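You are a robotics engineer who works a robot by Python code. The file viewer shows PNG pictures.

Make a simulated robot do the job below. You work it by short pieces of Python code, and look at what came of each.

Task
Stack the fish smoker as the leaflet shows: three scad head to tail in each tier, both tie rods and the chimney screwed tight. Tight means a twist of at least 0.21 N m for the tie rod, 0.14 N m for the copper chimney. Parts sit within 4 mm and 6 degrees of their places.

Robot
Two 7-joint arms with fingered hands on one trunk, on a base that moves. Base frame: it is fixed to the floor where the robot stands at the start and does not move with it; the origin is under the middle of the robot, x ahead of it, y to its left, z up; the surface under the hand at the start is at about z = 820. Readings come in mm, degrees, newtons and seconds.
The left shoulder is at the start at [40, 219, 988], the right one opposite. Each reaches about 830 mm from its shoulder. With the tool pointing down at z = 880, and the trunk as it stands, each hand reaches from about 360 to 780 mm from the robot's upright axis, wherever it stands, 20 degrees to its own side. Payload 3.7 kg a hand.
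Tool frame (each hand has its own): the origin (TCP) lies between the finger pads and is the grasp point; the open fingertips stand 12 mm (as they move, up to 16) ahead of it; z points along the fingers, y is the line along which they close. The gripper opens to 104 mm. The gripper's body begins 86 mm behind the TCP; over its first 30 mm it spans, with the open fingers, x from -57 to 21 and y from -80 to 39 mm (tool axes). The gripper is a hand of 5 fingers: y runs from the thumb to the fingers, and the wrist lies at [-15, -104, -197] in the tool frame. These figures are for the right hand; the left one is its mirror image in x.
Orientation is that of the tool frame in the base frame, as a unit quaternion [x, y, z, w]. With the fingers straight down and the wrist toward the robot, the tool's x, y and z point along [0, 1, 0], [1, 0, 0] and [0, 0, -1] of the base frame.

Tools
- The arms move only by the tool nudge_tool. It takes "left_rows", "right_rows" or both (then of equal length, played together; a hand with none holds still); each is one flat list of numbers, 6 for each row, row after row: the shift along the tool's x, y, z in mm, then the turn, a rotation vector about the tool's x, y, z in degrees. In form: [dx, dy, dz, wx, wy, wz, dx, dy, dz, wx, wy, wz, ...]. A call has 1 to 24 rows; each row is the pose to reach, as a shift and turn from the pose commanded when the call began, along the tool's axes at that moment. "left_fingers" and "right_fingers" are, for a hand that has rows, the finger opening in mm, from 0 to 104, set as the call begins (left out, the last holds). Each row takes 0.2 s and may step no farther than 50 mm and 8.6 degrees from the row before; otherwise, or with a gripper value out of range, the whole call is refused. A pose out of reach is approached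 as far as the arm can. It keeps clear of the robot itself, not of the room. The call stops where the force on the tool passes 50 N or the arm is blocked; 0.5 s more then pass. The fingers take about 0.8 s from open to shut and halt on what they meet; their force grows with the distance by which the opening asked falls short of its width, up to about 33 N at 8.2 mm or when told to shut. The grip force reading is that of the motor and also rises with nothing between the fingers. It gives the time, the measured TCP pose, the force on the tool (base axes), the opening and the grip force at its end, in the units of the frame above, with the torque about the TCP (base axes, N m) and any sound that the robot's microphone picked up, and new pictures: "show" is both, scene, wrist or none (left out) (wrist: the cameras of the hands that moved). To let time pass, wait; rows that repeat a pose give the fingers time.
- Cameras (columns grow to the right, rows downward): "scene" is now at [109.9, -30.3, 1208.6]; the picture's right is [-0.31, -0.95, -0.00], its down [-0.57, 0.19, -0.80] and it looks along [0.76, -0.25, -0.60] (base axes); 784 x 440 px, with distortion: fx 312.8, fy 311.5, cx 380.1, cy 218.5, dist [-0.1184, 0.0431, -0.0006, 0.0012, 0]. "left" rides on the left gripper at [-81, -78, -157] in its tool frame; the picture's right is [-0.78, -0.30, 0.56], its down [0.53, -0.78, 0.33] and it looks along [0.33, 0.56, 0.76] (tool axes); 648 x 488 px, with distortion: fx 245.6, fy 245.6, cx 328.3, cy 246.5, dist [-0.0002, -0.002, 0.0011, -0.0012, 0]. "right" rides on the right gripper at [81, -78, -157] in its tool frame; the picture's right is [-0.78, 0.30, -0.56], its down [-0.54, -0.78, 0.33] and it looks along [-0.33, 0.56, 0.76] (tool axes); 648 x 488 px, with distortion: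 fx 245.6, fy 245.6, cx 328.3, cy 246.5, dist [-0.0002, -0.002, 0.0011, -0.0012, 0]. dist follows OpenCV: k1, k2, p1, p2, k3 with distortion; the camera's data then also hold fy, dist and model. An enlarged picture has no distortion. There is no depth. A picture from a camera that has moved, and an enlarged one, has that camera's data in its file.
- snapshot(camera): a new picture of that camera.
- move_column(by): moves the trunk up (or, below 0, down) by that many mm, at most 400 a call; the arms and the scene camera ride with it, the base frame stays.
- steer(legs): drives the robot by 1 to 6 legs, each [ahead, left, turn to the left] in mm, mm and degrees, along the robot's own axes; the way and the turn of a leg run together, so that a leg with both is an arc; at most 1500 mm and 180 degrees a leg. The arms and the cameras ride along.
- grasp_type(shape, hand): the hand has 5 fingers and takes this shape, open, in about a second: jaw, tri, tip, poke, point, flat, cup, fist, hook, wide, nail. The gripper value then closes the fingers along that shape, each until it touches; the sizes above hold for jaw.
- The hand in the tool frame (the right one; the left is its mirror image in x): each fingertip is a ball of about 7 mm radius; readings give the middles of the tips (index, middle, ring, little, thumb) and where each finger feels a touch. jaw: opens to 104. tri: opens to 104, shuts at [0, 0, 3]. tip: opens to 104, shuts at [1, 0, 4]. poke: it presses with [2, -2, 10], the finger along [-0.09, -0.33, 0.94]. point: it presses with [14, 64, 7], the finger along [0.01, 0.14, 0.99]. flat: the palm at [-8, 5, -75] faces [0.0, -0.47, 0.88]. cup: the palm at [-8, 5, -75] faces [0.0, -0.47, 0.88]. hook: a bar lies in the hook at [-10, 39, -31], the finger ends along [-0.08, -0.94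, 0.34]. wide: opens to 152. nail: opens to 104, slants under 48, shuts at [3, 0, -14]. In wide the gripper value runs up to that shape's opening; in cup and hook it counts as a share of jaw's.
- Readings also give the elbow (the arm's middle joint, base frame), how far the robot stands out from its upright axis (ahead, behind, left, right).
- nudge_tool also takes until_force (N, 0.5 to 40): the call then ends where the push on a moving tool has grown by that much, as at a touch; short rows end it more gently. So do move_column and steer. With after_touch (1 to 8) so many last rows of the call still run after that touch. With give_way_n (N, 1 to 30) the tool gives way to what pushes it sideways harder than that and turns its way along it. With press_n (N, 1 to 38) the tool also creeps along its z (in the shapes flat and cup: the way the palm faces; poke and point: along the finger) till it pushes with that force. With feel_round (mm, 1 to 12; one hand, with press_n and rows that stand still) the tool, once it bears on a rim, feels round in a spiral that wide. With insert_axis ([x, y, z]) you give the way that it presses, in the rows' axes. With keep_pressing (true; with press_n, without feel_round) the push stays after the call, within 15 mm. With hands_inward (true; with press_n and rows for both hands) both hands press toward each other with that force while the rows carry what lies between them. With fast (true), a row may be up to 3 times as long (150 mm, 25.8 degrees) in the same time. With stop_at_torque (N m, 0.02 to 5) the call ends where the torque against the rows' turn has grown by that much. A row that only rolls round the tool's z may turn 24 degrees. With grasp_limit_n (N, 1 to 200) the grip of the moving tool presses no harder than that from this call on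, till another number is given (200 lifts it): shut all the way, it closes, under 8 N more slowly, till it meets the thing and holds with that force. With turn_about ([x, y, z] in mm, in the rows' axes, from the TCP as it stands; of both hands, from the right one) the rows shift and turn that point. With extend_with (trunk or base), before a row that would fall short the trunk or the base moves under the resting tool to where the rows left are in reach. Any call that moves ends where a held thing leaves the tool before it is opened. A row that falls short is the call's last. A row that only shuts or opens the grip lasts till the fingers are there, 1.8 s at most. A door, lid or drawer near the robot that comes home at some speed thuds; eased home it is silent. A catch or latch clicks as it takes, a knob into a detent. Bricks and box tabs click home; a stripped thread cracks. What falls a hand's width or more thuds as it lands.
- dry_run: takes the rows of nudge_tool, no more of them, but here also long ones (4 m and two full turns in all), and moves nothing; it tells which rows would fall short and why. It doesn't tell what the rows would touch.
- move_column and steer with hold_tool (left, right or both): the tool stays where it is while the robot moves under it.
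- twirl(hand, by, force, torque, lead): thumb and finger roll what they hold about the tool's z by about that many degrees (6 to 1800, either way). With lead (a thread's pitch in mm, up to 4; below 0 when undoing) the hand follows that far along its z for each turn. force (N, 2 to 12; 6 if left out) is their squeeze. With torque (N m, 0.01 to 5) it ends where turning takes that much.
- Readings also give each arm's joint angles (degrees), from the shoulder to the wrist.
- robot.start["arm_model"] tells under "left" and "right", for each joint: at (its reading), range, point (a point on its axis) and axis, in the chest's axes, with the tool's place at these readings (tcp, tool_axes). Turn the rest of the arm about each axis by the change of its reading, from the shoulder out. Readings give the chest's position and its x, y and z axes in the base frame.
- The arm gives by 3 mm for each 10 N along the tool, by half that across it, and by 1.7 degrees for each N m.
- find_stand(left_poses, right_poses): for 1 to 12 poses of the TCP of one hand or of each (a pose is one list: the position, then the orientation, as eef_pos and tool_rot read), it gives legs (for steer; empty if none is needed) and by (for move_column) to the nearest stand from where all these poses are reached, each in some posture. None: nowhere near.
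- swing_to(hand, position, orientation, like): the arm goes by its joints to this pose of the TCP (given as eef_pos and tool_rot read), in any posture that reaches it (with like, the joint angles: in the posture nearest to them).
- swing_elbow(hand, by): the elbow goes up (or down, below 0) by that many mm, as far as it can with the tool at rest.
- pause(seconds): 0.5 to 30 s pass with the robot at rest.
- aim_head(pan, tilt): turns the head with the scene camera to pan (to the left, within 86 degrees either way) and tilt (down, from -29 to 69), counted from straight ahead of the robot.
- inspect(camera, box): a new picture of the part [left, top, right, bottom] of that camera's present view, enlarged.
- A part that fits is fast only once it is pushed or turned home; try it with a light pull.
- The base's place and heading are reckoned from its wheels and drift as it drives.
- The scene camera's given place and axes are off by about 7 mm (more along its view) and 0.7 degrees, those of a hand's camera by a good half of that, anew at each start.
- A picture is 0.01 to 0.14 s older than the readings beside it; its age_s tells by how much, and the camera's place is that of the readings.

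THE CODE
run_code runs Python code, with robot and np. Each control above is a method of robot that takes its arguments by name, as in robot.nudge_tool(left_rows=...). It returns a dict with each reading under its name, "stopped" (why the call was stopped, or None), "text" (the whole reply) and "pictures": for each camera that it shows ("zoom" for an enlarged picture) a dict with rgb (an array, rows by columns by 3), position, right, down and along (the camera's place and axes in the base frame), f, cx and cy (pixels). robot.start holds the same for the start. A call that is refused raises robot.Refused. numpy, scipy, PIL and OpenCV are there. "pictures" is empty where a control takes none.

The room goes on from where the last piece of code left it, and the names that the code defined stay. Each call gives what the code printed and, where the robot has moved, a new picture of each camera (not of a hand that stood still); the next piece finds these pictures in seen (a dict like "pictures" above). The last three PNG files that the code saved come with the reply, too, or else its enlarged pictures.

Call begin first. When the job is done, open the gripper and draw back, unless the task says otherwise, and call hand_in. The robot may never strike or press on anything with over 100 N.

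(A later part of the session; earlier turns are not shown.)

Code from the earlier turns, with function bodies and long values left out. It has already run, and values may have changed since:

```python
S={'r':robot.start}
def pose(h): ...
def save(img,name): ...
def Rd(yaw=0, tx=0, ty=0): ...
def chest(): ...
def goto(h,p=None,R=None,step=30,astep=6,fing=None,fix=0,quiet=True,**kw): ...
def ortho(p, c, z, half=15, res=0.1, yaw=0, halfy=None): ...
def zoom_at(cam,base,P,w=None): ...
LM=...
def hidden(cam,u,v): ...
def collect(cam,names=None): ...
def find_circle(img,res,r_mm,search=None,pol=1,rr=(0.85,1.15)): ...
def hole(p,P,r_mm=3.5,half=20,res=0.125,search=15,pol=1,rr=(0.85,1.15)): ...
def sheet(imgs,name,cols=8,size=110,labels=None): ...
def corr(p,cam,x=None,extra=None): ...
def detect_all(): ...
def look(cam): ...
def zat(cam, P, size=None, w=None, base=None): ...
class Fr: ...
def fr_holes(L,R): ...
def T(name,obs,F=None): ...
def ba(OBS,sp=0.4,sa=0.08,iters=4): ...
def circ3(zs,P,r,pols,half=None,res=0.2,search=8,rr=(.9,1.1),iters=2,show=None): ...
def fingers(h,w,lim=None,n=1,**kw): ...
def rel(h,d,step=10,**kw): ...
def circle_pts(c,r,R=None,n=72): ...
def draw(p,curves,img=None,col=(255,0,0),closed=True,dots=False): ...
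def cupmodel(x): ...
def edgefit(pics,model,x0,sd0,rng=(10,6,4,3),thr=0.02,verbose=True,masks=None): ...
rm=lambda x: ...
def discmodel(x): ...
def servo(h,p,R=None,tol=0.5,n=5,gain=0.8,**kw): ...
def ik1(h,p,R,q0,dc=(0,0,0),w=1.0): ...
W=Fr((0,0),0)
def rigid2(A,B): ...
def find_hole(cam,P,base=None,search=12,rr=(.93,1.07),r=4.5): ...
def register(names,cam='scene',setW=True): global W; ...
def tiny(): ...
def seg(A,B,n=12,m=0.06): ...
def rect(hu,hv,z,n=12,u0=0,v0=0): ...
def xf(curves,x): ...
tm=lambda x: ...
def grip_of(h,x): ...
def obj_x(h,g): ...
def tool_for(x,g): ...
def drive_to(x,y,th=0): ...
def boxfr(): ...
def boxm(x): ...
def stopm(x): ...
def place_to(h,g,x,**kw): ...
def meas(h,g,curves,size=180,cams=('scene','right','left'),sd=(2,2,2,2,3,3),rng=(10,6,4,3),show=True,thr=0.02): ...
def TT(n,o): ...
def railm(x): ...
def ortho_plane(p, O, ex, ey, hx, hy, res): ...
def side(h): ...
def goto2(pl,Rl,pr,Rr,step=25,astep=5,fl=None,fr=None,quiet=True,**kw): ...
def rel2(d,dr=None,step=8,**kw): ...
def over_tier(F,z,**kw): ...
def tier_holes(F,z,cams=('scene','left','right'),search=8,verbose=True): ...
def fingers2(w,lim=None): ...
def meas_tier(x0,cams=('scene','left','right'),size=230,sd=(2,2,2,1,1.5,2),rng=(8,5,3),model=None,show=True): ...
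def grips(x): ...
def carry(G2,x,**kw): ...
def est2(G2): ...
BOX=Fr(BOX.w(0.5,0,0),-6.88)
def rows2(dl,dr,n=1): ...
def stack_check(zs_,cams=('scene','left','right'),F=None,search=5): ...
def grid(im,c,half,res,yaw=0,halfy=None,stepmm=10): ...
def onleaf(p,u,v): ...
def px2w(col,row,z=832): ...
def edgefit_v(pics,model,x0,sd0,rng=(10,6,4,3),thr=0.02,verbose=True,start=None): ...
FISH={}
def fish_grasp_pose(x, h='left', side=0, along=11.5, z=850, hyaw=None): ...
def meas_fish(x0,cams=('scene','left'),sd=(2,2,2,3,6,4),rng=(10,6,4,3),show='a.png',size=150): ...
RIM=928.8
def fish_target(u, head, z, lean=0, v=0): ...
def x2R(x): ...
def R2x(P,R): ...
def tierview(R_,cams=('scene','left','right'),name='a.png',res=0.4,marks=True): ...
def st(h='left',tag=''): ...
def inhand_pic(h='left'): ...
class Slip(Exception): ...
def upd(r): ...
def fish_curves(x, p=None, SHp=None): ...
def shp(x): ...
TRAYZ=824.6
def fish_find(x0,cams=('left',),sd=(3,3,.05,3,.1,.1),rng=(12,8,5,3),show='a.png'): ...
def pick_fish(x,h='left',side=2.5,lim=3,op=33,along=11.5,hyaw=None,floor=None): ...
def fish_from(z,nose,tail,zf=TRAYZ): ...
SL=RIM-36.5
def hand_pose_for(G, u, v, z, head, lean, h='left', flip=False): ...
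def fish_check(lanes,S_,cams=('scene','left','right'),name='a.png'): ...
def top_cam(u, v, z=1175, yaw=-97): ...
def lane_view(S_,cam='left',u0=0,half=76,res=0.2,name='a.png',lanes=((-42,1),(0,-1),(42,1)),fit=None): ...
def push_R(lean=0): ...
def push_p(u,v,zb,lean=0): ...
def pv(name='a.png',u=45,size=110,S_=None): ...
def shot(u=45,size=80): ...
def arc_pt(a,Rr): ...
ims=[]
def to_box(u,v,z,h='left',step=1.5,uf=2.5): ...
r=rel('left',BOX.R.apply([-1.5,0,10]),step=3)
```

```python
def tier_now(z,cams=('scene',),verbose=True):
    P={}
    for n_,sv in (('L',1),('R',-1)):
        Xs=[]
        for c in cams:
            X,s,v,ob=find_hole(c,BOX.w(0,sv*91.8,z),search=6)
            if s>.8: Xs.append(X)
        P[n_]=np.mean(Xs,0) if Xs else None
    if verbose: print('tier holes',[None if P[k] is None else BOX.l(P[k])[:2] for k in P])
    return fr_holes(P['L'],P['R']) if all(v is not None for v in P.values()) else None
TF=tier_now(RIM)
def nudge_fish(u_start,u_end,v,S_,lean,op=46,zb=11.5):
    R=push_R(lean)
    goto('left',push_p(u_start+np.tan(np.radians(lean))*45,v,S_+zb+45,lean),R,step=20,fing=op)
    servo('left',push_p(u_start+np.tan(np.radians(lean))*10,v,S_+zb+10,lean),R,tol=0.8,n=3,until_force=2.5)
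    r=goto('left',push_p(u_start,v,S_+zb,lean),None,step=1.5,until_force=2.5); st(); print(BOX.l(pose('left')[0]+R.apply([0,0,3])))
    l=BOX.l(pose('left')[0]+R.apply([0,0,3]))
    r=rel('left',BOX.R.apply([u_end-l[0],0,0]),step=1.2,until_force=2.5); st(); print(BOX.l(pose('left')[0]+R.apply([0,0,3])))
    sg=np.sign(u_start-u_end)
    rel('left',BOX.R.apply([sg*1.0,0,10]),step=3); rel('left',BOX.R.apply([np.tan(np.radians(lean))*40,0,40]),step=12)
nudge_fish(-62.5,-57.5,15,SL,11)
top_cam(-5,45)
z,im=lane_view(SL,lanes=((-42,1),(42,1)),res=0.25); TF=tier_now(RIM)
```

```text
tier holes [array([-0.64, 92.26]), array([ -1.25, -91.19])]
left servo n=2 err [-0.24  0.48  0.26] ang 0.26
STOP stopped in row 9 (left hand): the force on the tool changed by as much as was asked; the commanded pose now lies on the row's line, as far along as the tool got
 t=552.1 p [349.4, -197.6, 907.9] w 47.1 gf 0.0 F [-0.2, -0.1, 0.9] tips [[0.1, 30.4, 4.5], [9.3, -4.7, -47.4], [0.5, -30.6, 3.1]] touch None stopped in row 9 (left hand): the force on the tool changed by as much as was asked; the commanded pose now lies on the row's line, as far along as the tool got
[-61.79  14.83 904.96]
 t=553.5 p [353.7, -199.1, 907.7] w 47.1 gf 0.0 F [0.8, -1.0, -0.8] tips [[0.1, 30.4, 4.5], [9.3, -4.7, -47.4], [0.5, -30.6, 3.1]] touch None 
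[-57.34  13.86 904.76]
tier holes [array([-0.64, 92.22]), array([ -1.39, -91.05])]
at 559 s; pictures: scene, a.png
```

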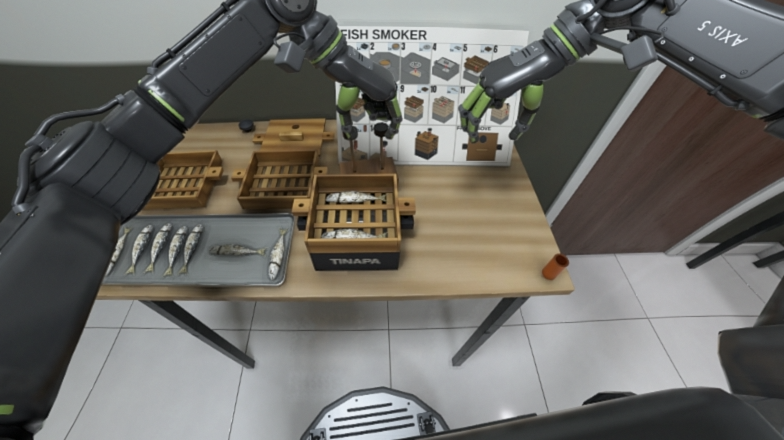

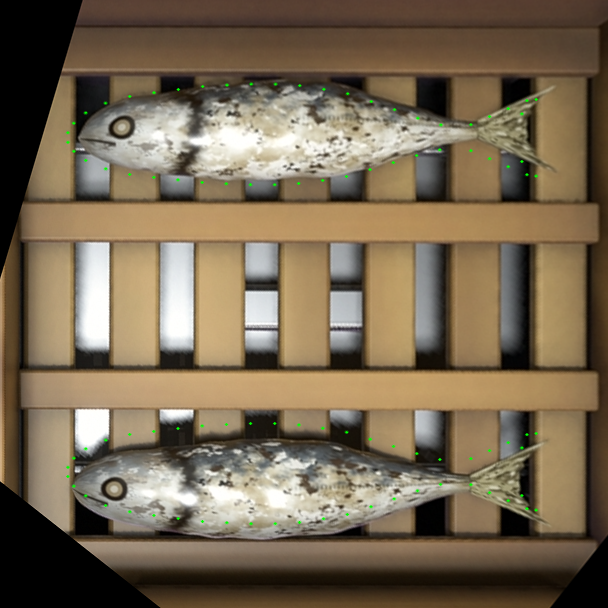

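```python
nudge_fish(-61.5,-54.3,15,SL,11,zb=12)
# ease the tier back: tips on the outside of the front wall
def push_tier(du,R_,v=0,start=-84.5,op=46):
    R=push_R(-12)
    goto('left',push_p(start-6,v,R_+25,-12),R,step=15,fing=op)
    servo('left',push_p(start-1,v,R_-8,-12),R,tol=0.8,n=3,until_force=2)
    F0=tier_now(R_); u0=BOX.l(F0.c)[0]
    for k in range(12):
        r=rel('left',BOX.R.apply([0.7,0,0]),step=1); F=tier_now(R_,verbose=False)
        if F is None: print('not seen'); break
        u=BOX.l(F.c)[0]; print(k,BOX.l(pose('left')[0]+R.apply([0,0,3])),'tier u %.2f yaw %.2f'%(u,F.yaw-BOX.yaw),r['left_wrist_force'])
        if u>u0+du-0.25 or abs(r['left_wrist_force'][0])>3: break
    rel('left',BOX.R.apply([-6,0,0]),step=3); rel('left',[0,0,50],step=15)
push_tier(1.0,RIM,v=-10)
top_cam(-5,45)
z,im=lane_view(SL,lanes=((-42,1),(42,1)),res=0.25); TF=tier_now(RIM)
```

```text
left at [ 356.8 -201.1  950.2] err [-1.59 -2.58 -2.04] ang 0.40 q [70.7, 26.3, -65.9, 95.5, 101.1, -79.4, -28.4] F [-1.0, -0.1, -1.2]
left servo n=2 err [-1.33  0.    1.06] ang 0.10
 t=566.4 p [349.4, -197.1, 908.0] w 47.1 gf 0.1 F [0.3, -0.1, 2.0] tips [[0.1, 30.4, 4.5], [9.3, -4.7, -47.4], [0.5, -30.6, 3.1]] touch [None, None, [3.9, -34.1, 11.6]] 
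[-61.85  15.33 905.06]
STOP stopped in row 8 (left hand): the force on the tool changed by as much as was asked; the commanded pose now lies on the row's line, as far along as the tool got
 t=568.6 p [355.6, -198.7, 908.0] w 45.7 gf 0.0 F [-0.4, 0.6, 1.2] tips [[0.1, 30.4, 4.5], [9.3, -4.7, -47.4], [0.5, -30.6, 3.1]] touch [[-2.0, 32.1, 12.1], None, None] stopped in row 8 (left hand): the force on the tool changed by as much as was asked; the commanded pose now lies on the row's line, as far along as the tool got
[-55.5   14.48 905.06]
left at [ 356.3 -197.1  915.1] err [ 1.69  1.48 -2.9 ] ang 0.20 q [66.7, 27.0, -66.7, 95.3, 98.9, -77.6, -31.5] F [0.7, 0.0, -1.1]
left servo n=2 err [ 0.01  0.47 -0.33] ang 0.12
tier holes [None, array([ -2.56, -90.85])]
Traceback (most recent call last):
  File "code96", line 15, in <module>
    push_tier(1.0,RIM,v=-10)
    ~~~~~~~~~^^^^^^^^^^^^^^^
  File "code96", line 8, in push_tier
    F0=tier_now(R_); u0=BOX.l(F0.c)[0]
                              ^^^^
AttributeError: 'NoneType' object has no attribute 'c'
at 576 s; pictures: scene, left, 1052_zoom.png, 1054_zoom.png
```

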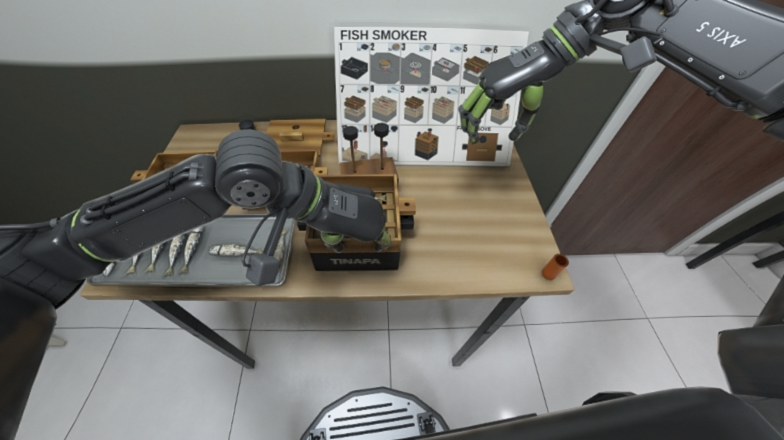

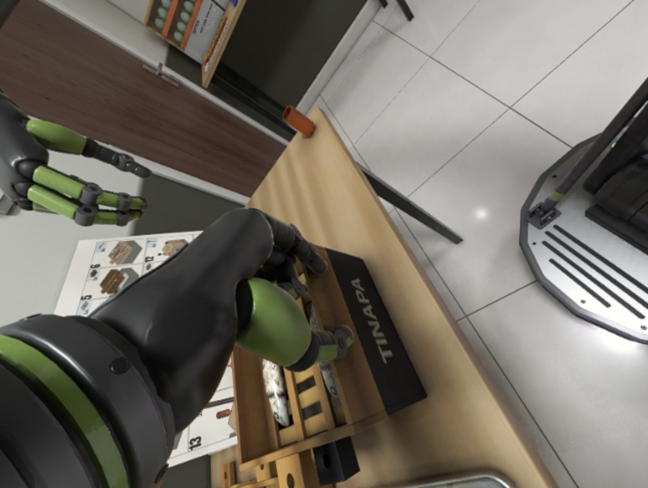

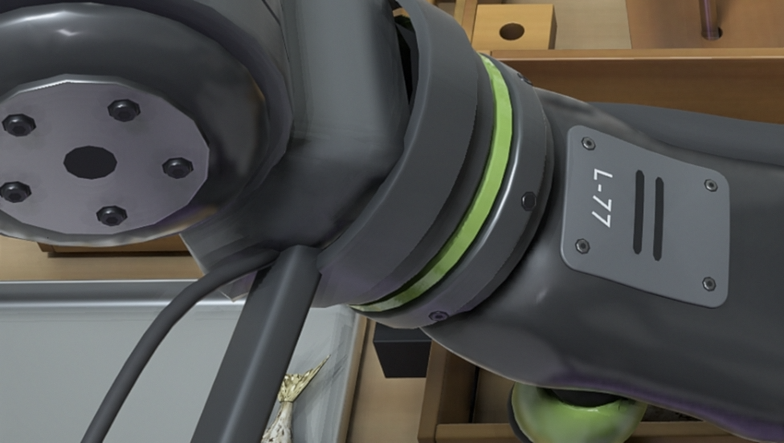

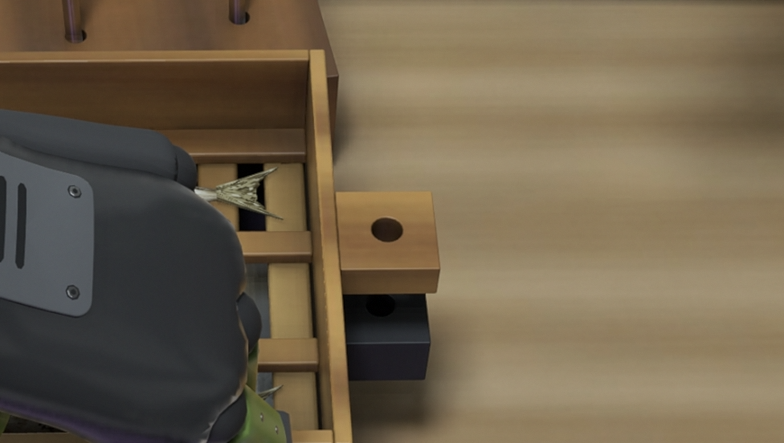

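```python
rel('left',BOX.R.apply([-6,0,0]),step=3); rel('left',[0,0,50],step=15)
top_cam(-5,45)
z,im=lane_view(SL,lanes=((-42,1),(42,1)),res=0.25); TF=tier_now(RIM); tier_now(RIM,('left',)); tier_now(891.5)
```

```text
tier holes [array([-0.7 , 92.12]), array([ -1.32, -91.17])]
tier holes [array([ 0.81, 92.59]), array([  0.11, -90.45])]
tier holes [array([-0.22, 91.8 ]), array([ -0.41, -92.03])]
at 581 s; pictures: scene, left, a.png
```

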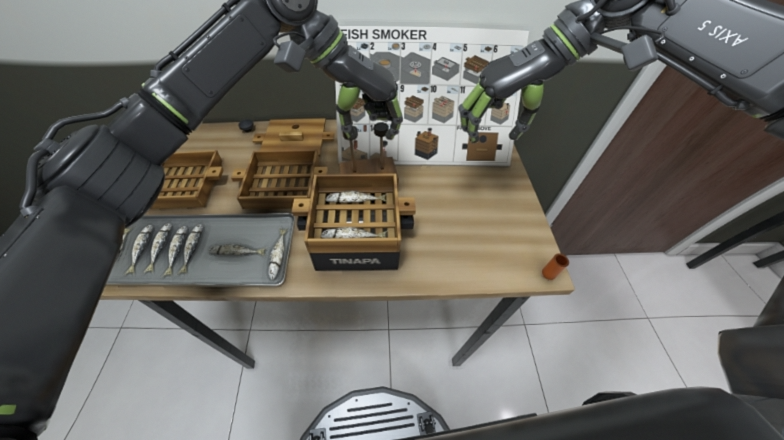

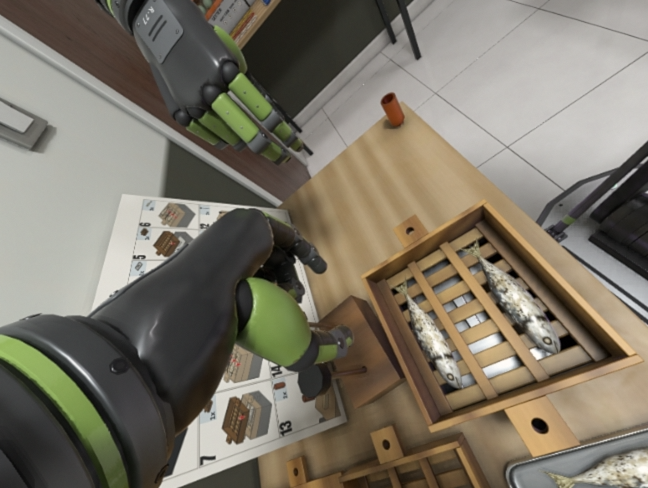

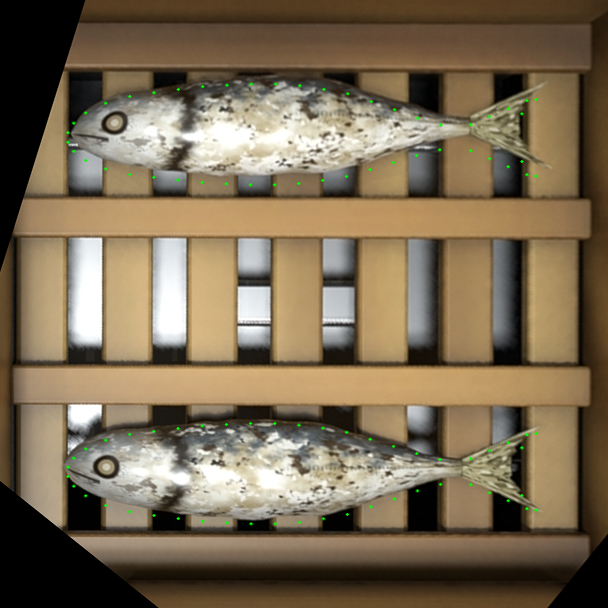

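```python
print(S['r']['chest position'])
q=[55,64,-75,121,37,-61,60]
for yaw in (-7,20,40,60,83):
    m_,q=ik1('left',[405,20,836],Rd(yaw),q); print(yaw,m_,q)
q=[64,52,-74,84,111,-70,-75]
for yaw in (-120,-142,-165,-187):
    m_,q=ik1('left',[405,20,836],Rd(yaw),q); print(yaw,m_,q)
goto('left',[440,20,1000],Rd(-97)); upd(robot.grasp_type(shape='tri',hand='left')); fingers('left',34)
def tray_view(y0=60,name='a.png',hy=150,res=0.35,z=None):
    z=z or zat('left',[405,y0,828],260); im,back=ortho(z,[405,y0],TRAYZ+4,95,res,-7,hy); 
    if name: save(grid(im,None,95,res,halfy=hy),name)
    return z,back
z,back=tray_view(30,hy=140)
```

```text
[-41.4, -203.8, 1153.3]
-7 22 [ 54.  62. -73. 122.  37. -65.  60.]
20 21 [ 60.  54. -79. 123.  30. -87.  90.]
40 23 [  83.   46. -107.  119.   42.  -92.  120.]
60 19 [  90.   38. -114.  113.   56.  -96.  140.]
83 14 [  94.   31. -118.  103.   72.  -98.  158.]
-120 33 [ 70.  48. -81.  79. 115. -82. -94.]
-142 25 [  79.   41.  -95.   72.  120.  -90. -114.]
-165 19 [  85.   33. -106.   69.  121.  -96. -133.]
-187 15 [  89.   28. -112.   70.  116. -100. -149.]
left at [ 437.7   18.  1000.1] err [-2.3 -2.   0.1] ang 0.26 q [72.2, 47.2, -53.2, 83.6, 108.4, -94.3, -59.5] F [-0.3, -0.3, -0.1]
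left w 32.8 gf 0.1 F [0.9, -0.1, 0.2] p [437.7, 18.0, 1000.0] tips [[-7.6, 24.7, 3.6], [8.7, 24.4, 4.6], [25.8, -5.9, -55.2], [35.9, -7.2, -61.8], [-0.5, -24.9, 3.0]] [] None
at 587 s; pictures: scene, left, a.png
```

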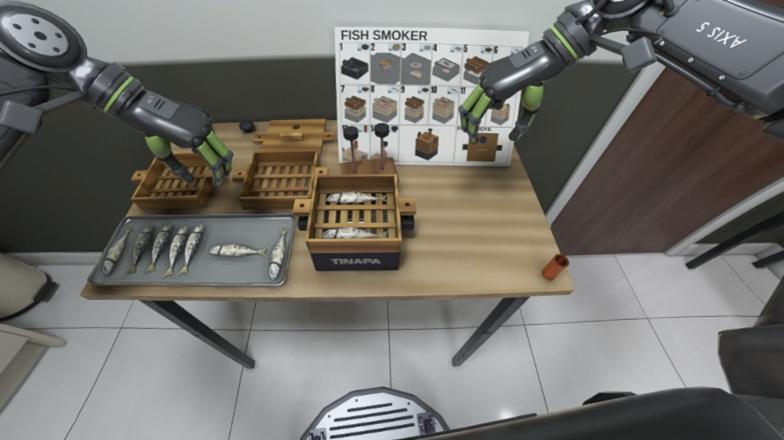

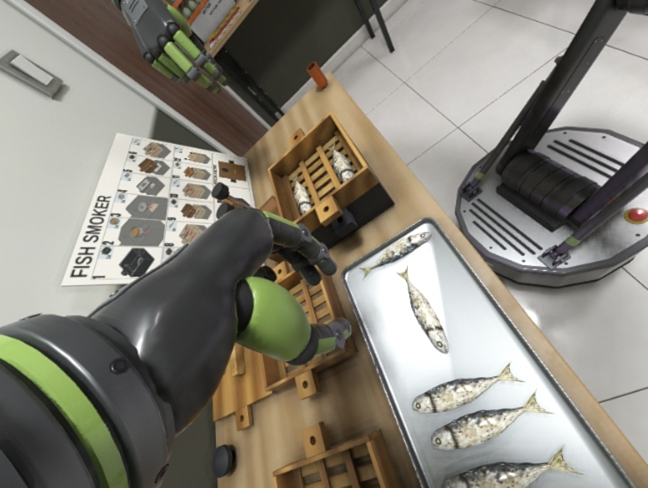

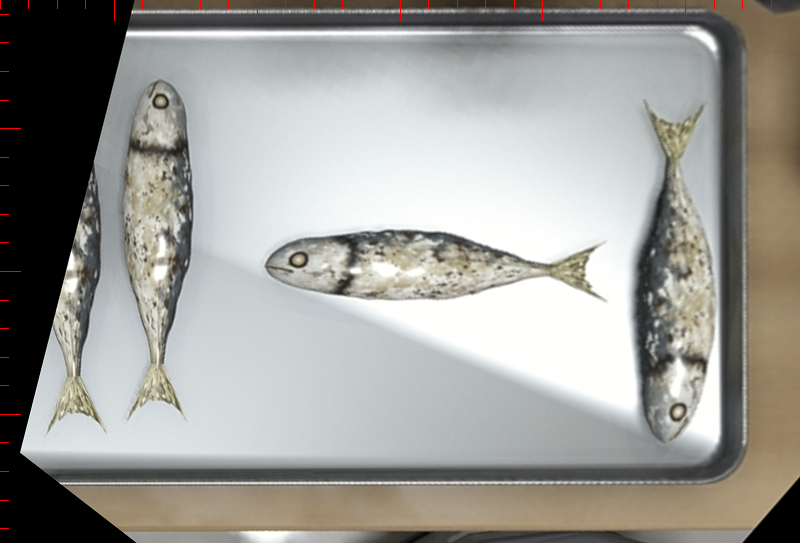

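```python
TR=Fr((405,30),-7)
x=fish_find([*TR.w(0.5,-12.5,TRAYZ),82,0,0],('left','scene'),rng=(8,5,3),show=None); FISH[6]=x
def turn_hand(h,yaw,p=None,astep=7):
    # turn about the vertical by the way given (yaw is unwrapped, from the tracked value)
    p0,R=pose(h); y0=YAW[h]+((np.degrees(np.arctan2(*R.apply([0,1,0])[[1,0]]))-YAW[h]+180)%360-180); p=p0 if p is None else np.array(p,float)
    n=int(np.ceil(abs(yaw-y0)/100)) or 1
    for k in range(1,n+1): goto(h,p0+(p-p0)*k/n,Rd(y0+(yaw-y0)*k/n),astep=astep)
    YAW[h]=yaw
YAW={'left':-97,'right':83}
turn_hand('left',-188,[405,28,920])
pick_fish(x,side=0,hyaw=-188)
rel('left',[0,0,5],step=2.5); st()
G=grip_of('left',[x[0],x[1],TRAYZ+4,x[3],0,0])
for yaw in (105,128,150,173): place_to('left',G,[*TR.w(8,-15,TRAYZ+4),yaw,0,0],step=5,astep=4); st()
YAW['left']=-97
```

```text
fit [404.94  17.42 824.6   82.02   0.     0.01] inl 105/192
left servo n=3 err [0.16 0.69 0.4 ] ang 0.42
STOP stopped in row 9 (left hand): the force on the tool changed by as much as was asked; the commanded pose now lies on the row's line, as far along as the tool got
down t=597.2 p [407.3, 28.8, 836.4] w 32.2 gf 0.2 F [0.1, -0.9, 0.1] tips [[-9.8, 22.6, 3.9], [8.7, 24.4, 4.6], [-0.5, -24.9, 3.0]] touch None stopped in row 9 (left hand): the force on the tool changed by as much as was asked; the commanded pose now lies on the row's line, as far along as the tool got
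press t=598.1 p [407.5, 28.8, 836.8] w 32.4 gf 0.1 F [-0.21, 0.42, 2.09] tips [[-7.7, 22.9, 4.0], [8.7, 24.4, 4.6], [-0.5, -24.9, 3.0]] touch [[-12.3, 23.3, 12.1], [13.4, 21.5, 11.9], [-3.7, -28.6, 12.6]] 
closed t=598.8 p [406.0, 28.9, 837.0] w 16.8 gf 2.7 F [-0.76, 0.06, 3.15] tips [[-9.2, 16.6, 5.5], [7.6, 15.1, 5.0], [0.1, -18.8, 4.3]] touch [[-8.6, 14.7, 10.6], [10.4, 11.9, 7.8], [-0.6, -13.8, 6.3]] 
left at [407.5  29.  839.3] err [ 1.5  0.1 -2.7] ang 0.16 q [85.9, 30.2, -106.9, 69.2, 111.9, -102.8, -150.4] F [-0.5, -0.5, -0.4]
 t=599.9 p [407.5, 29.0, 839.3] w 16.7 gf 2.8 F [-0.5, -0.5, -0.4] tips [[-8.9, 16.0, 3.4], [7.6, 15.6, 4.0], [0.2, -18.7, 3.1]] touch [[-9.3, 10.6, 6.2], [8.5, 9.1, 5.0], [-0.1, -12.9, 5.2]] 
 t=601.8 p [408.6, 24.6, 840.2] w 16.7 gf 3.1 F [-0.5, 0.2, 0.3] tips [[-8.9, 16.0, 3.4], [7.6, 15.6, 4.0], [0.2, -18.7, 3.1]] touch [[-10.0, 11.2, 5.3], [7.5, 10.0, 4.8], [-0.7, -12.8, 5.7]] 
 t=603.6 p [403.0, 24.3, 839.3] w 16.7 gf 3.5 F [-0.5, -0.2, -0.9] tips [[-8.9, 16.0, 3.4], [7.6, 15.6, 4.0], [0.2, -18.7, 3.1]] touch [[-9.4, 11.0, 5.9], [6.8, 10.4, 4.7], [-0.7, -13.0, 5.4]] 
 t=605.5 p [403.3, 22.3, 837.6] w 16.7 gf 3.4 F [0.0, 0.2, 0.3] tips [[-8.9, 16.0, 3.4], [7.6, 15.6, 4.0], [0.2, -18.7, 3.1]] touch [[-9.1, 11.6, 6.3], [7.9, 10.1, 5.6], [-1.2, -12.9, 4.9]] 
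 t=607.6 p [398.1, 16.4, 840.1] w 16.7 gf 3.2 F [0.0, -0.3, -0.4] tips [[-8.9, 16.0, 3.4], [7.6, 15.6, 4.0], [0.2, -18.7, 3.1]] touch [[-8.9, 11.5, 5.6], [8.4, 9.6, 4.4], [-0.5, -13.4, 5.0]]
at 608 s; pictures: scene, left, 1082_zoom.png, 1084_zoom.png
```

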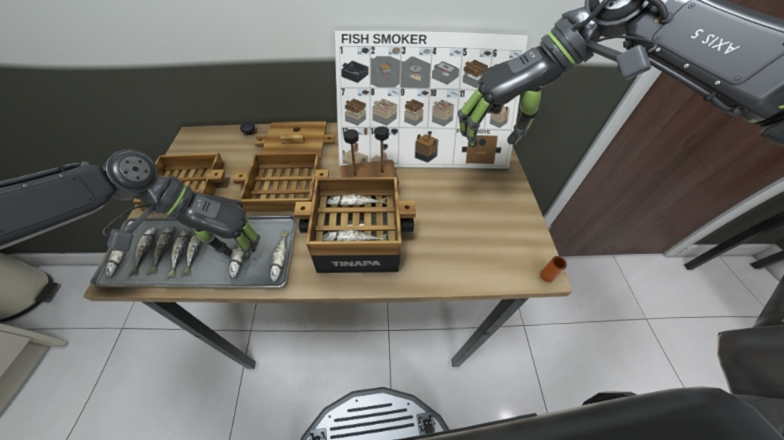

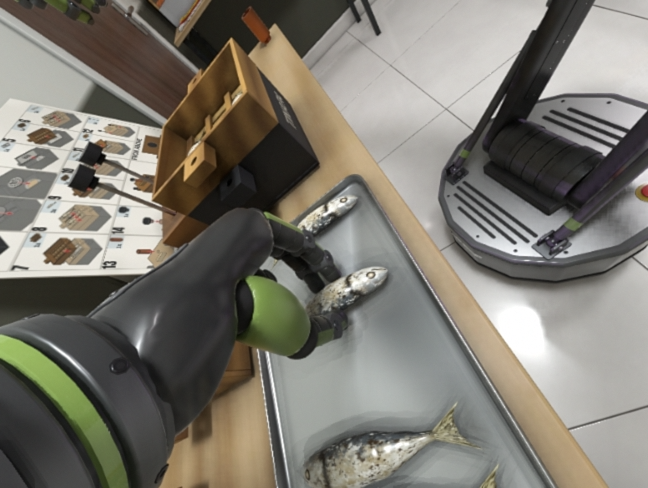

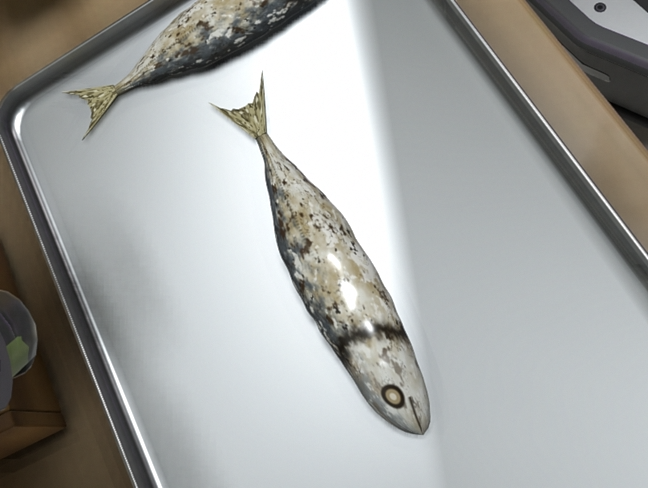

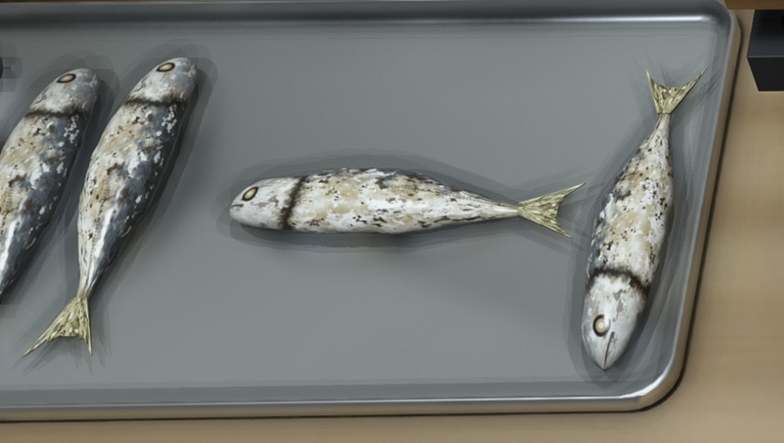

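```python
place_to('left',G,[*TR.w(8,-15,TRAYZ+12),173,0,-2],step=4); st()
place_to('left',G,[*TR.w(-27,-15,TRAYZ+12),173,0,-5],step=6); st()
r=rel('left',[0,0,-10],step=1.5,until_force=2); st('left','down')
upd(robot.nudge_tool(left_rows=[0.]*6*2,left_fingers=34))
x0=obj_x('left',G); print(x0)
rel('left',[0,0,25],step=8)
x,zs=meas_fish(x0,('scene','left'),sd=(2,2,2,2,4,2),rng=(8,5,3)); print(TR.l(x[:3]))
```

```text
t=608.2 p [400.0, 16.8, 849.4] w 16.7 gf 3.0 F [-0.7, 0.9, 0.7] tips [[-8.9, 16.0, 3.4], [7.6, 15.6, 4.0], [0.2, -18.7, 3.1]] touch [[-8.0, 11.3, 6.3], [8.6, 9.5, 4.9], [-0.6, -13.3, 5.1]] 
 t=610.3 p [365.8, 20.8, 847.4] w 18.6 gf 2.7 F [-1.2, 1.2, 0.2] tips [[-7.0, 16.0, 3.9], [8.1, 15.4, 4.2], [-1.4, -18.8, 3.3]] touch [[-8.5, 10.3, 6.0], [7.7, 8.7, 5.2], [-1.9, -12.5, 5.3]] 
STOP stopped in row 8 (left hand): the force on the tool changed by as much as was asked; the commanded pose now lies on the row's line, as far along as the tool got
down t=612.3 p [367.2, 20.3, 841.0] w 17.9 gf 3.2 F [0.1, 0.3, -0.1] tips [[-7.0, 16.0, 3.9], [8.1, 15.4, 4.2], [-0.2, -19.0, 2.7]] touch [[-8.1, 11.3, 6.3], [8.7, 9.7, 5.4], [0.1, -13.2, 5.2]] stopped in row 8 (left hand): the force on the tool changed by as much as was asked; the commanded pose now lies on the row's line, as far along as the tool got
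[377.7   18.23 829.15 172.88  -0.43  -5.29]
fit [378.15  18.67 829.04 172.49  -1.68  -4.94] inl 67/192
[-25.27 -14.51 829.04]
at 615 s; pictures: scene, left, a.png
```

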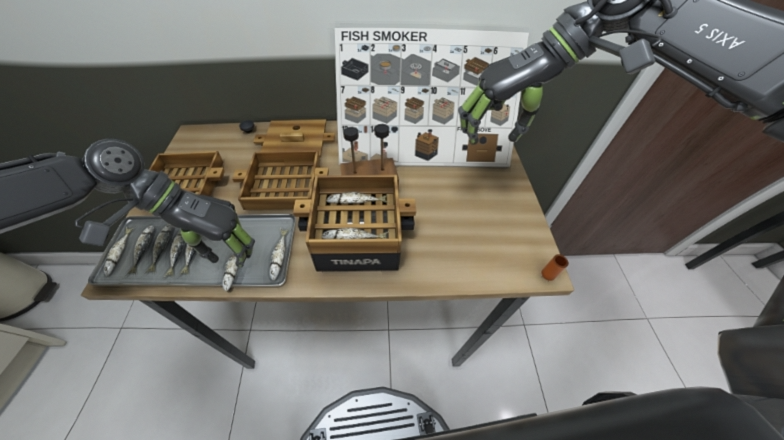

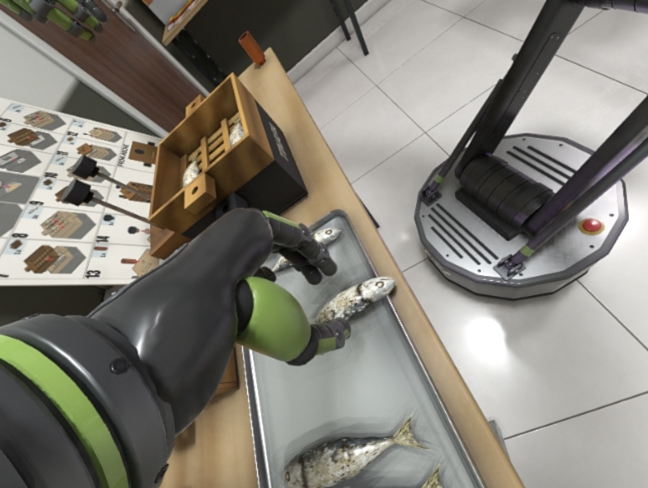

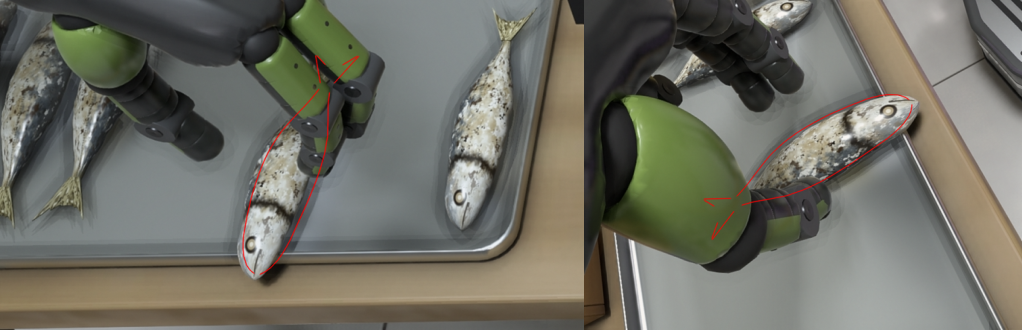

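```python
def angles(h='left',n=3):
    A=[]
    for k in range(n):
        r=upd(robot.nudge_tool(**{h+'_rows':[0.]*6})); t=r.get(h+'_touch'); tp=r[h+'_fingertips']
        A.append([ (t[i][2]-tp[i][2]) if (t and t[i]) else np.nan for i in (0,1,4)])
    a=np.nanmean(A,0); print('contact below ball centre',a); return a
R=pose('left')[1]
goto('left',[366.8,21.5,848],R,step=6)
servo('left',[366.8,21.5,838.6],R,tol=0.5,n=6,until_force=2.5); st()
upd(robot.nudge_tool(left_rows=[0.]*6*4,left_fingers=0,grasp_limit_n=4)); st('left','closed')
rel('left',[0,0,10],step=3); st(); angles()
p,R=pose('left'); x0=obj_x('left',(G[0]+[0,0,-2.3],G[1]))
x,zs=meas_fish(x0,('scene','left'),sd=(2,2,1.5,2,3,2),rng=(8,5,3)); print(grip_of('left',x)[0],G[0])
```

```text
left servo n=5 err [ 0.5 -0.5  0.1] ang 0.00
 t=620.1 p [367.3, 21.0, 838.7] w 33.0 gf 0.0 F [0.1, -0.2, -0.9] tips [[-7.7, 23.8, 3.6], [8.4, 25.0, 3.3], [0.7, -24.9, 3.2]] touch None 
closed t=621.7 p [367.1, 21.0, 838.9] w 19.5 gf 4.1 F [0.01, -0.05, 0.01] tips [[-8.9, 17.7, 3.9], [8.8, 16.5, 4.8], [-0.2, -19.6, 3.3]] touch [[-8.3, 12.5, 1.9], [7.6, 11.0, 3.8], [-0.2, -13.5, 3.3]] 
 t=623.3 p [365.9, 22.0, 848.7] w 19.5 gf 3.9 F [-0.3, 0.4, -0.1] tips [[-8.9, 17.7, 3.9], [8.8, 16.5, 4.8], [-0.2, -19.6, 3.3]] touch [[-8.5, 11.7, 2.3], [7.6, 11.4, 5.0], [-0.2, -12.7, 3.0]] 
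contact below ball centre [-1.77 -0.57  0.63]
fit [376.02  20.23 839.81 172.72   0.73  -5.64] inl 77/192
[11.29  0.61  7.7 ] [11.76  0.91 10.76]
at 624 s; pictures: scene, left, a.png
```

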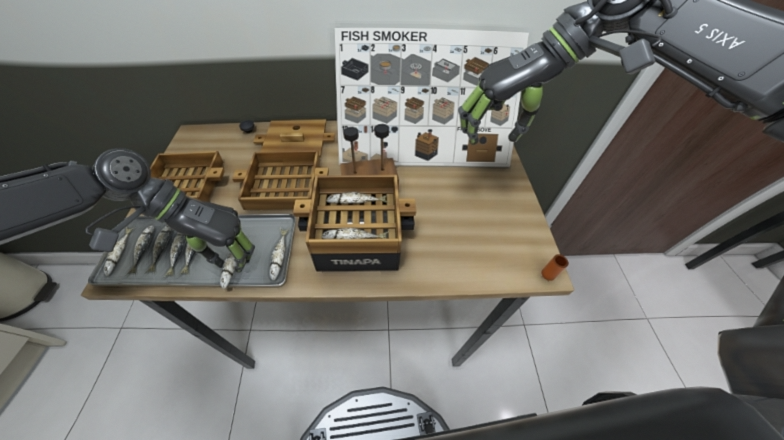

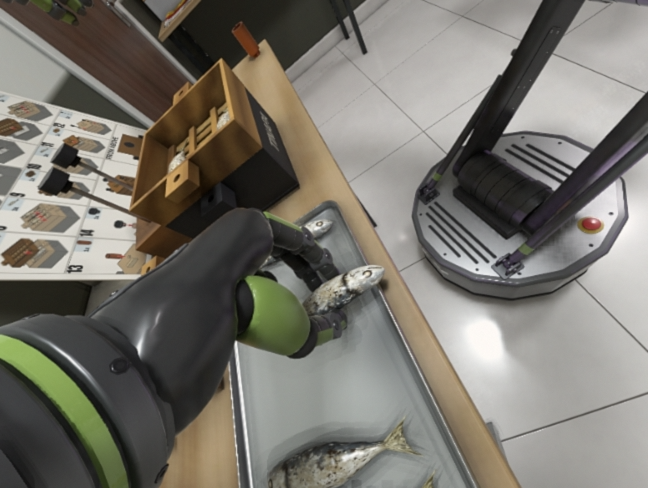

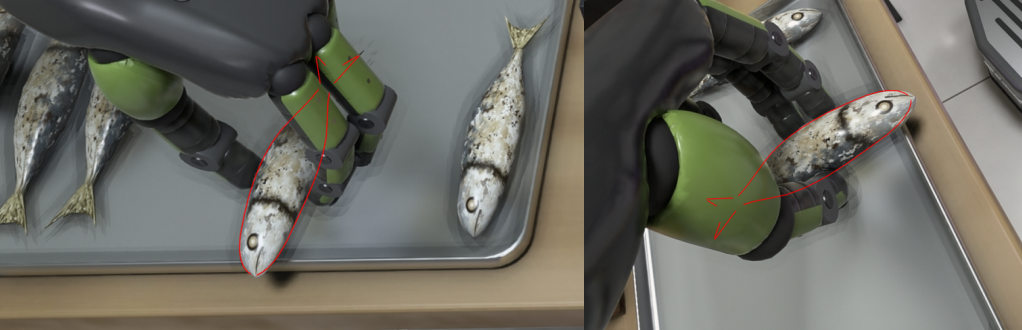

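```python
xg=x.copy(); xg[4]=0; G=grip_of('left',xg)
place_to('left',G,[*TR.w(8,-15,TRAYZ+12),173,0,0],step=6,astep=3); st()
for yaw in (203,233,263): place_to('left',G,[*TR.w(8,-15,TRAYZ+10),yaw,0,0],step=5,astep=4)
st(); angles(n=2)
def carry_to_tier(G,u,head,S_,R_,v=0,zend=16):
    p,R=hand_pose_for(G,u,v,S_+zend,head,0); p0,R0_=pose('left')
    zc=R_+22
    goto('left',[p0[0],p0[1],zc],R0_,step=12)
    goto('left',[p[0],p[1],zc],R0_,step=15); st()
    goto('left',p,R0_,step=7); st()
carry_to_tier(G,0,-1,SL,RIM,zend=20)
x,zs=meas_fish(obj_x('left',G),('scene','left','right'),sd=(2,2,1.5,2,2,2),rng=(8,5,3)); print(BOX.l(x[:3]),x[3]-BOX.yaw); print(grip_of('left',x)[0])
```

```text
t=626.1 p [400.0, 14.9, 842.9] w 20.7 gf 4.0 F [0.7, 0.6, 0.0] tips [[-8.9, 17.7, 3.9], [8.8, 16.5, 4.8], [-0.2, -18.5, 3.6]] touch [[-9.5, 12.0, 1.7], [8.5, 11.5, 4.6], [-0.5, -12.9, 3.1]] 
 t=632.9 p [410.7, 3.5, 841.9] w 20.7 gf 3.7 F [0.3, 0.6, 0.6] tips [[-8.9, 17.7, 3.9], [8.8, 16.5, 4.8], [-0.2, -18.5, 3.6]] touch [[-8.8, 11.8, 2.8], [7.4, 11.1, 4.4], [0.1, -11.2, 3.1]] 
contact below ball centre [-2.3  -0.75 -0.55]
 t=640.7 p [408.3, -231.3, 951.9] w 20.7 gf 4.1 F [-0.2, 0.6, -0.7] tips [[-8.9, 17.7, 3.9], [8.8, 16.5, 4.8], [-0.2, -18.5, 3.6]] touch [[-8.9, 12.5, 2.1], [8.0, 11.1, 3.9], [0.7, -12.0, 2.3]] 
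 t=642.4 p [405.8, -229.4, 919.7] w 20.7 gf 4.5 F [0.4, -0.3, -0.6] tips [[-8.9, 17.7, 3.9], [8.8, 16.5, 4.8], [-0.2, -18.5, 3.6]] touch [[-9.2, 11.4, 2.0], [8.1, 10.9, 5.0], [-0.7, -12.6, 2.8]] 
fit [ 407.31 -219.2   911.47  -96.72   -0.48   -0.41] inl 144/288
[ -1.14   0.33 911.47] -89.84393385981224
[10.29  0.29  8.25]
at 642 s; pictures: scene, left, a.png
```

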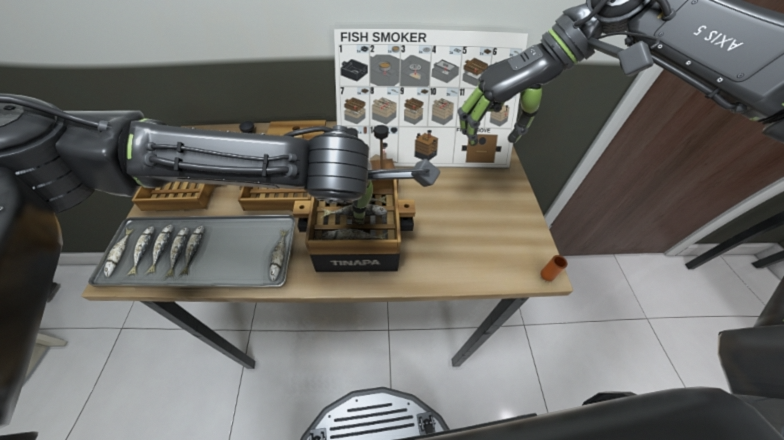

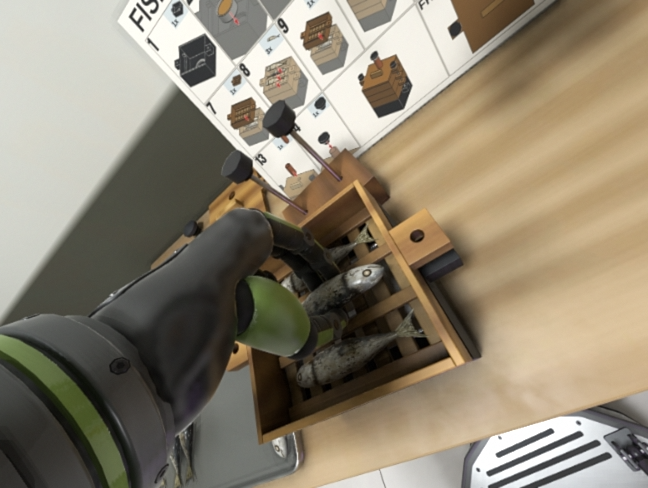

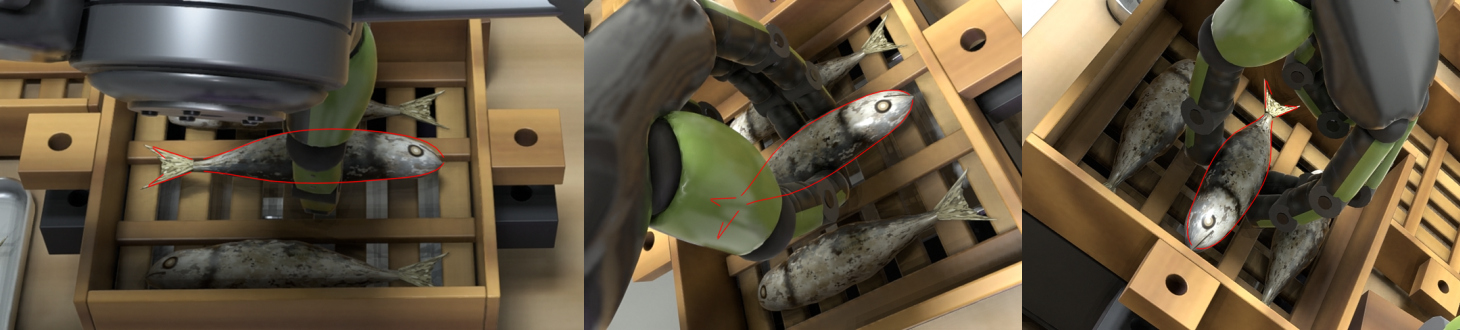

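```python
def set_down(up=1.2,op=29,maxd=16):
    r=rel('left',[0,0,-maxd],step=2,until_force=2); st('left','down')
    rel('left',[0,0,up],step=2)
    print('fish est',BOX.l(obj_x('left',G)[:3]))
    upd(robot.nudge_tool(left_rows=[0.]*6*3,left_fingers=op))
G=grip_of('left',x)
set_down()
rel('left',[0,0,20],step=5); rel('left',[0,0,60],step=15)
top_cam(-5,45)
z,im=lane_view(SL,res=0.25); TF=tier_now(RIM); tier_now(891.5)
```

```text
STOP stopped in row 8 (left hand): the force on the tool changed by as much as was asked; the commanded pose now lies on the row's line, as far along as the tool got
down t=644.5 p [404.9, -228.8, 908.3] w 20.5 gf 4.0 F [0.0, 0.4, 0.3] tips [[-8.9, 17.7, 3.9], [8.8, 16.5, 4.8], [-0.2, -18.5, 3.6]] touch [[-8.6, 12.1, 1.2], [8.0, 11.4, 4.1], [-1.6, -15.0, 5.3]] stopped in row 8 (left hand): the force on the tool changed by as much as was asked; the commanded pose now lies on the row's line, as far along as the tool got
fish est [ -0.89  -0.25 901.57]
tier holes [array([-0.73, 92.15]), array([ -1.38, -91.11])]
tier holes [array([-0.15, 91.77]), array([ -0.42, -92.06])]
at 654 s; pictures: scene, left, a.png
```

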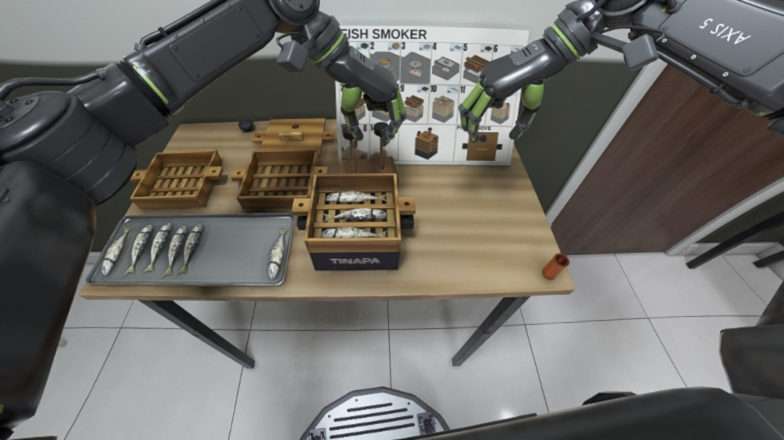

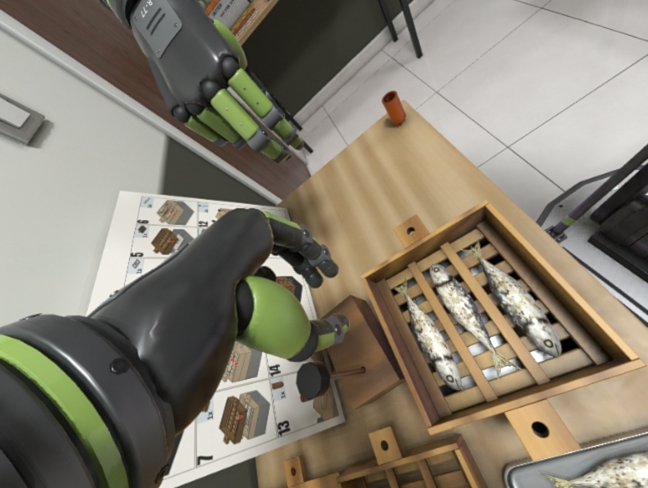

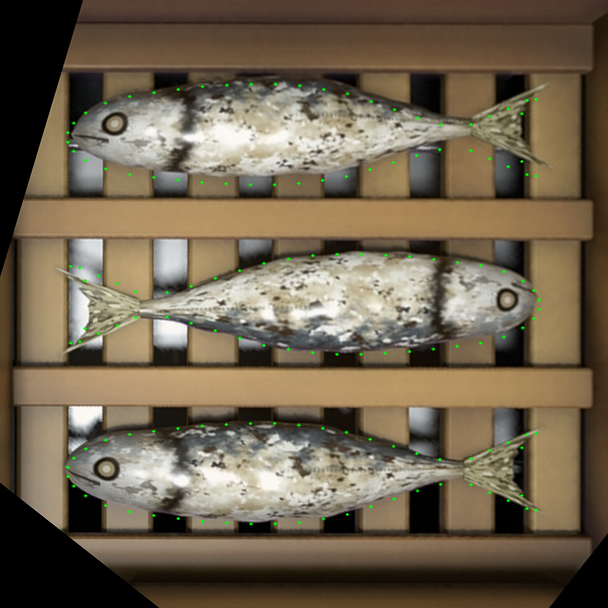

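```python
BOX_W=Fr(W.l(BOX.c),BOX.yaw-W.yaw); TR_W=Fr(W.l(TR.c),TR.yaw-W.yaw)
def refresh():
    global BOX,TR
    BOX=Fr(W.w(BOX_W.c),BOX_W.yaw+W.yaw); TR=Fr(W.w(TR_W.c),TR_W.yaw+W.yaw); print('BOX',BOX)
goto('left',[400,-20,1020],Rd(-97),fing=46)
goto('right',[330,-470,1060],Rd(83))
drive_to(55,-200)
register(['boxL','boxR','t2L','t2R','t1R','lidL','lidR']); refresh()
T2=fr_holes(W.w(LM['t2L']),W.w(LM['t2R'])); print(T2)
q=S['r']['left_joint angles']
print(ik1('left',T2.w(0,89.5,860),Rd(-97),q),ik1('left',BOX.w(0,89.5,963),Rd(-97),q),ik1('right',BOX.w(0,-89.5,963),Rd(83),S['r']['right_joint angles']))
tiny()
```

```text
base [58.8, -204.8, 0.0] None
scene Fr(-0.08,5.30,yaw 0.04) {'t2L': [-0.2, 0.1], 't2R': [-0.3, -0.3], 't1R': [-0.1, 0.2], 'lidL': [0.4, 0.2], 'lidR': [0.2, -0.2]}
BOX Fr(407.82,-218.97,yaw -6.91)
Fr(576.66,-63.58,yaw -6.96)
(35, array([ 70.,  41., -72.,  64., 111., -80., -80.])) (27, array([ 77.,  46., -73., 117., 103., -68., -30.])) (13, array([ 112.,   56., -115.,  128.,  -72.,   42.,  159.]))
at 661 s; pictures: scene, right, left
```

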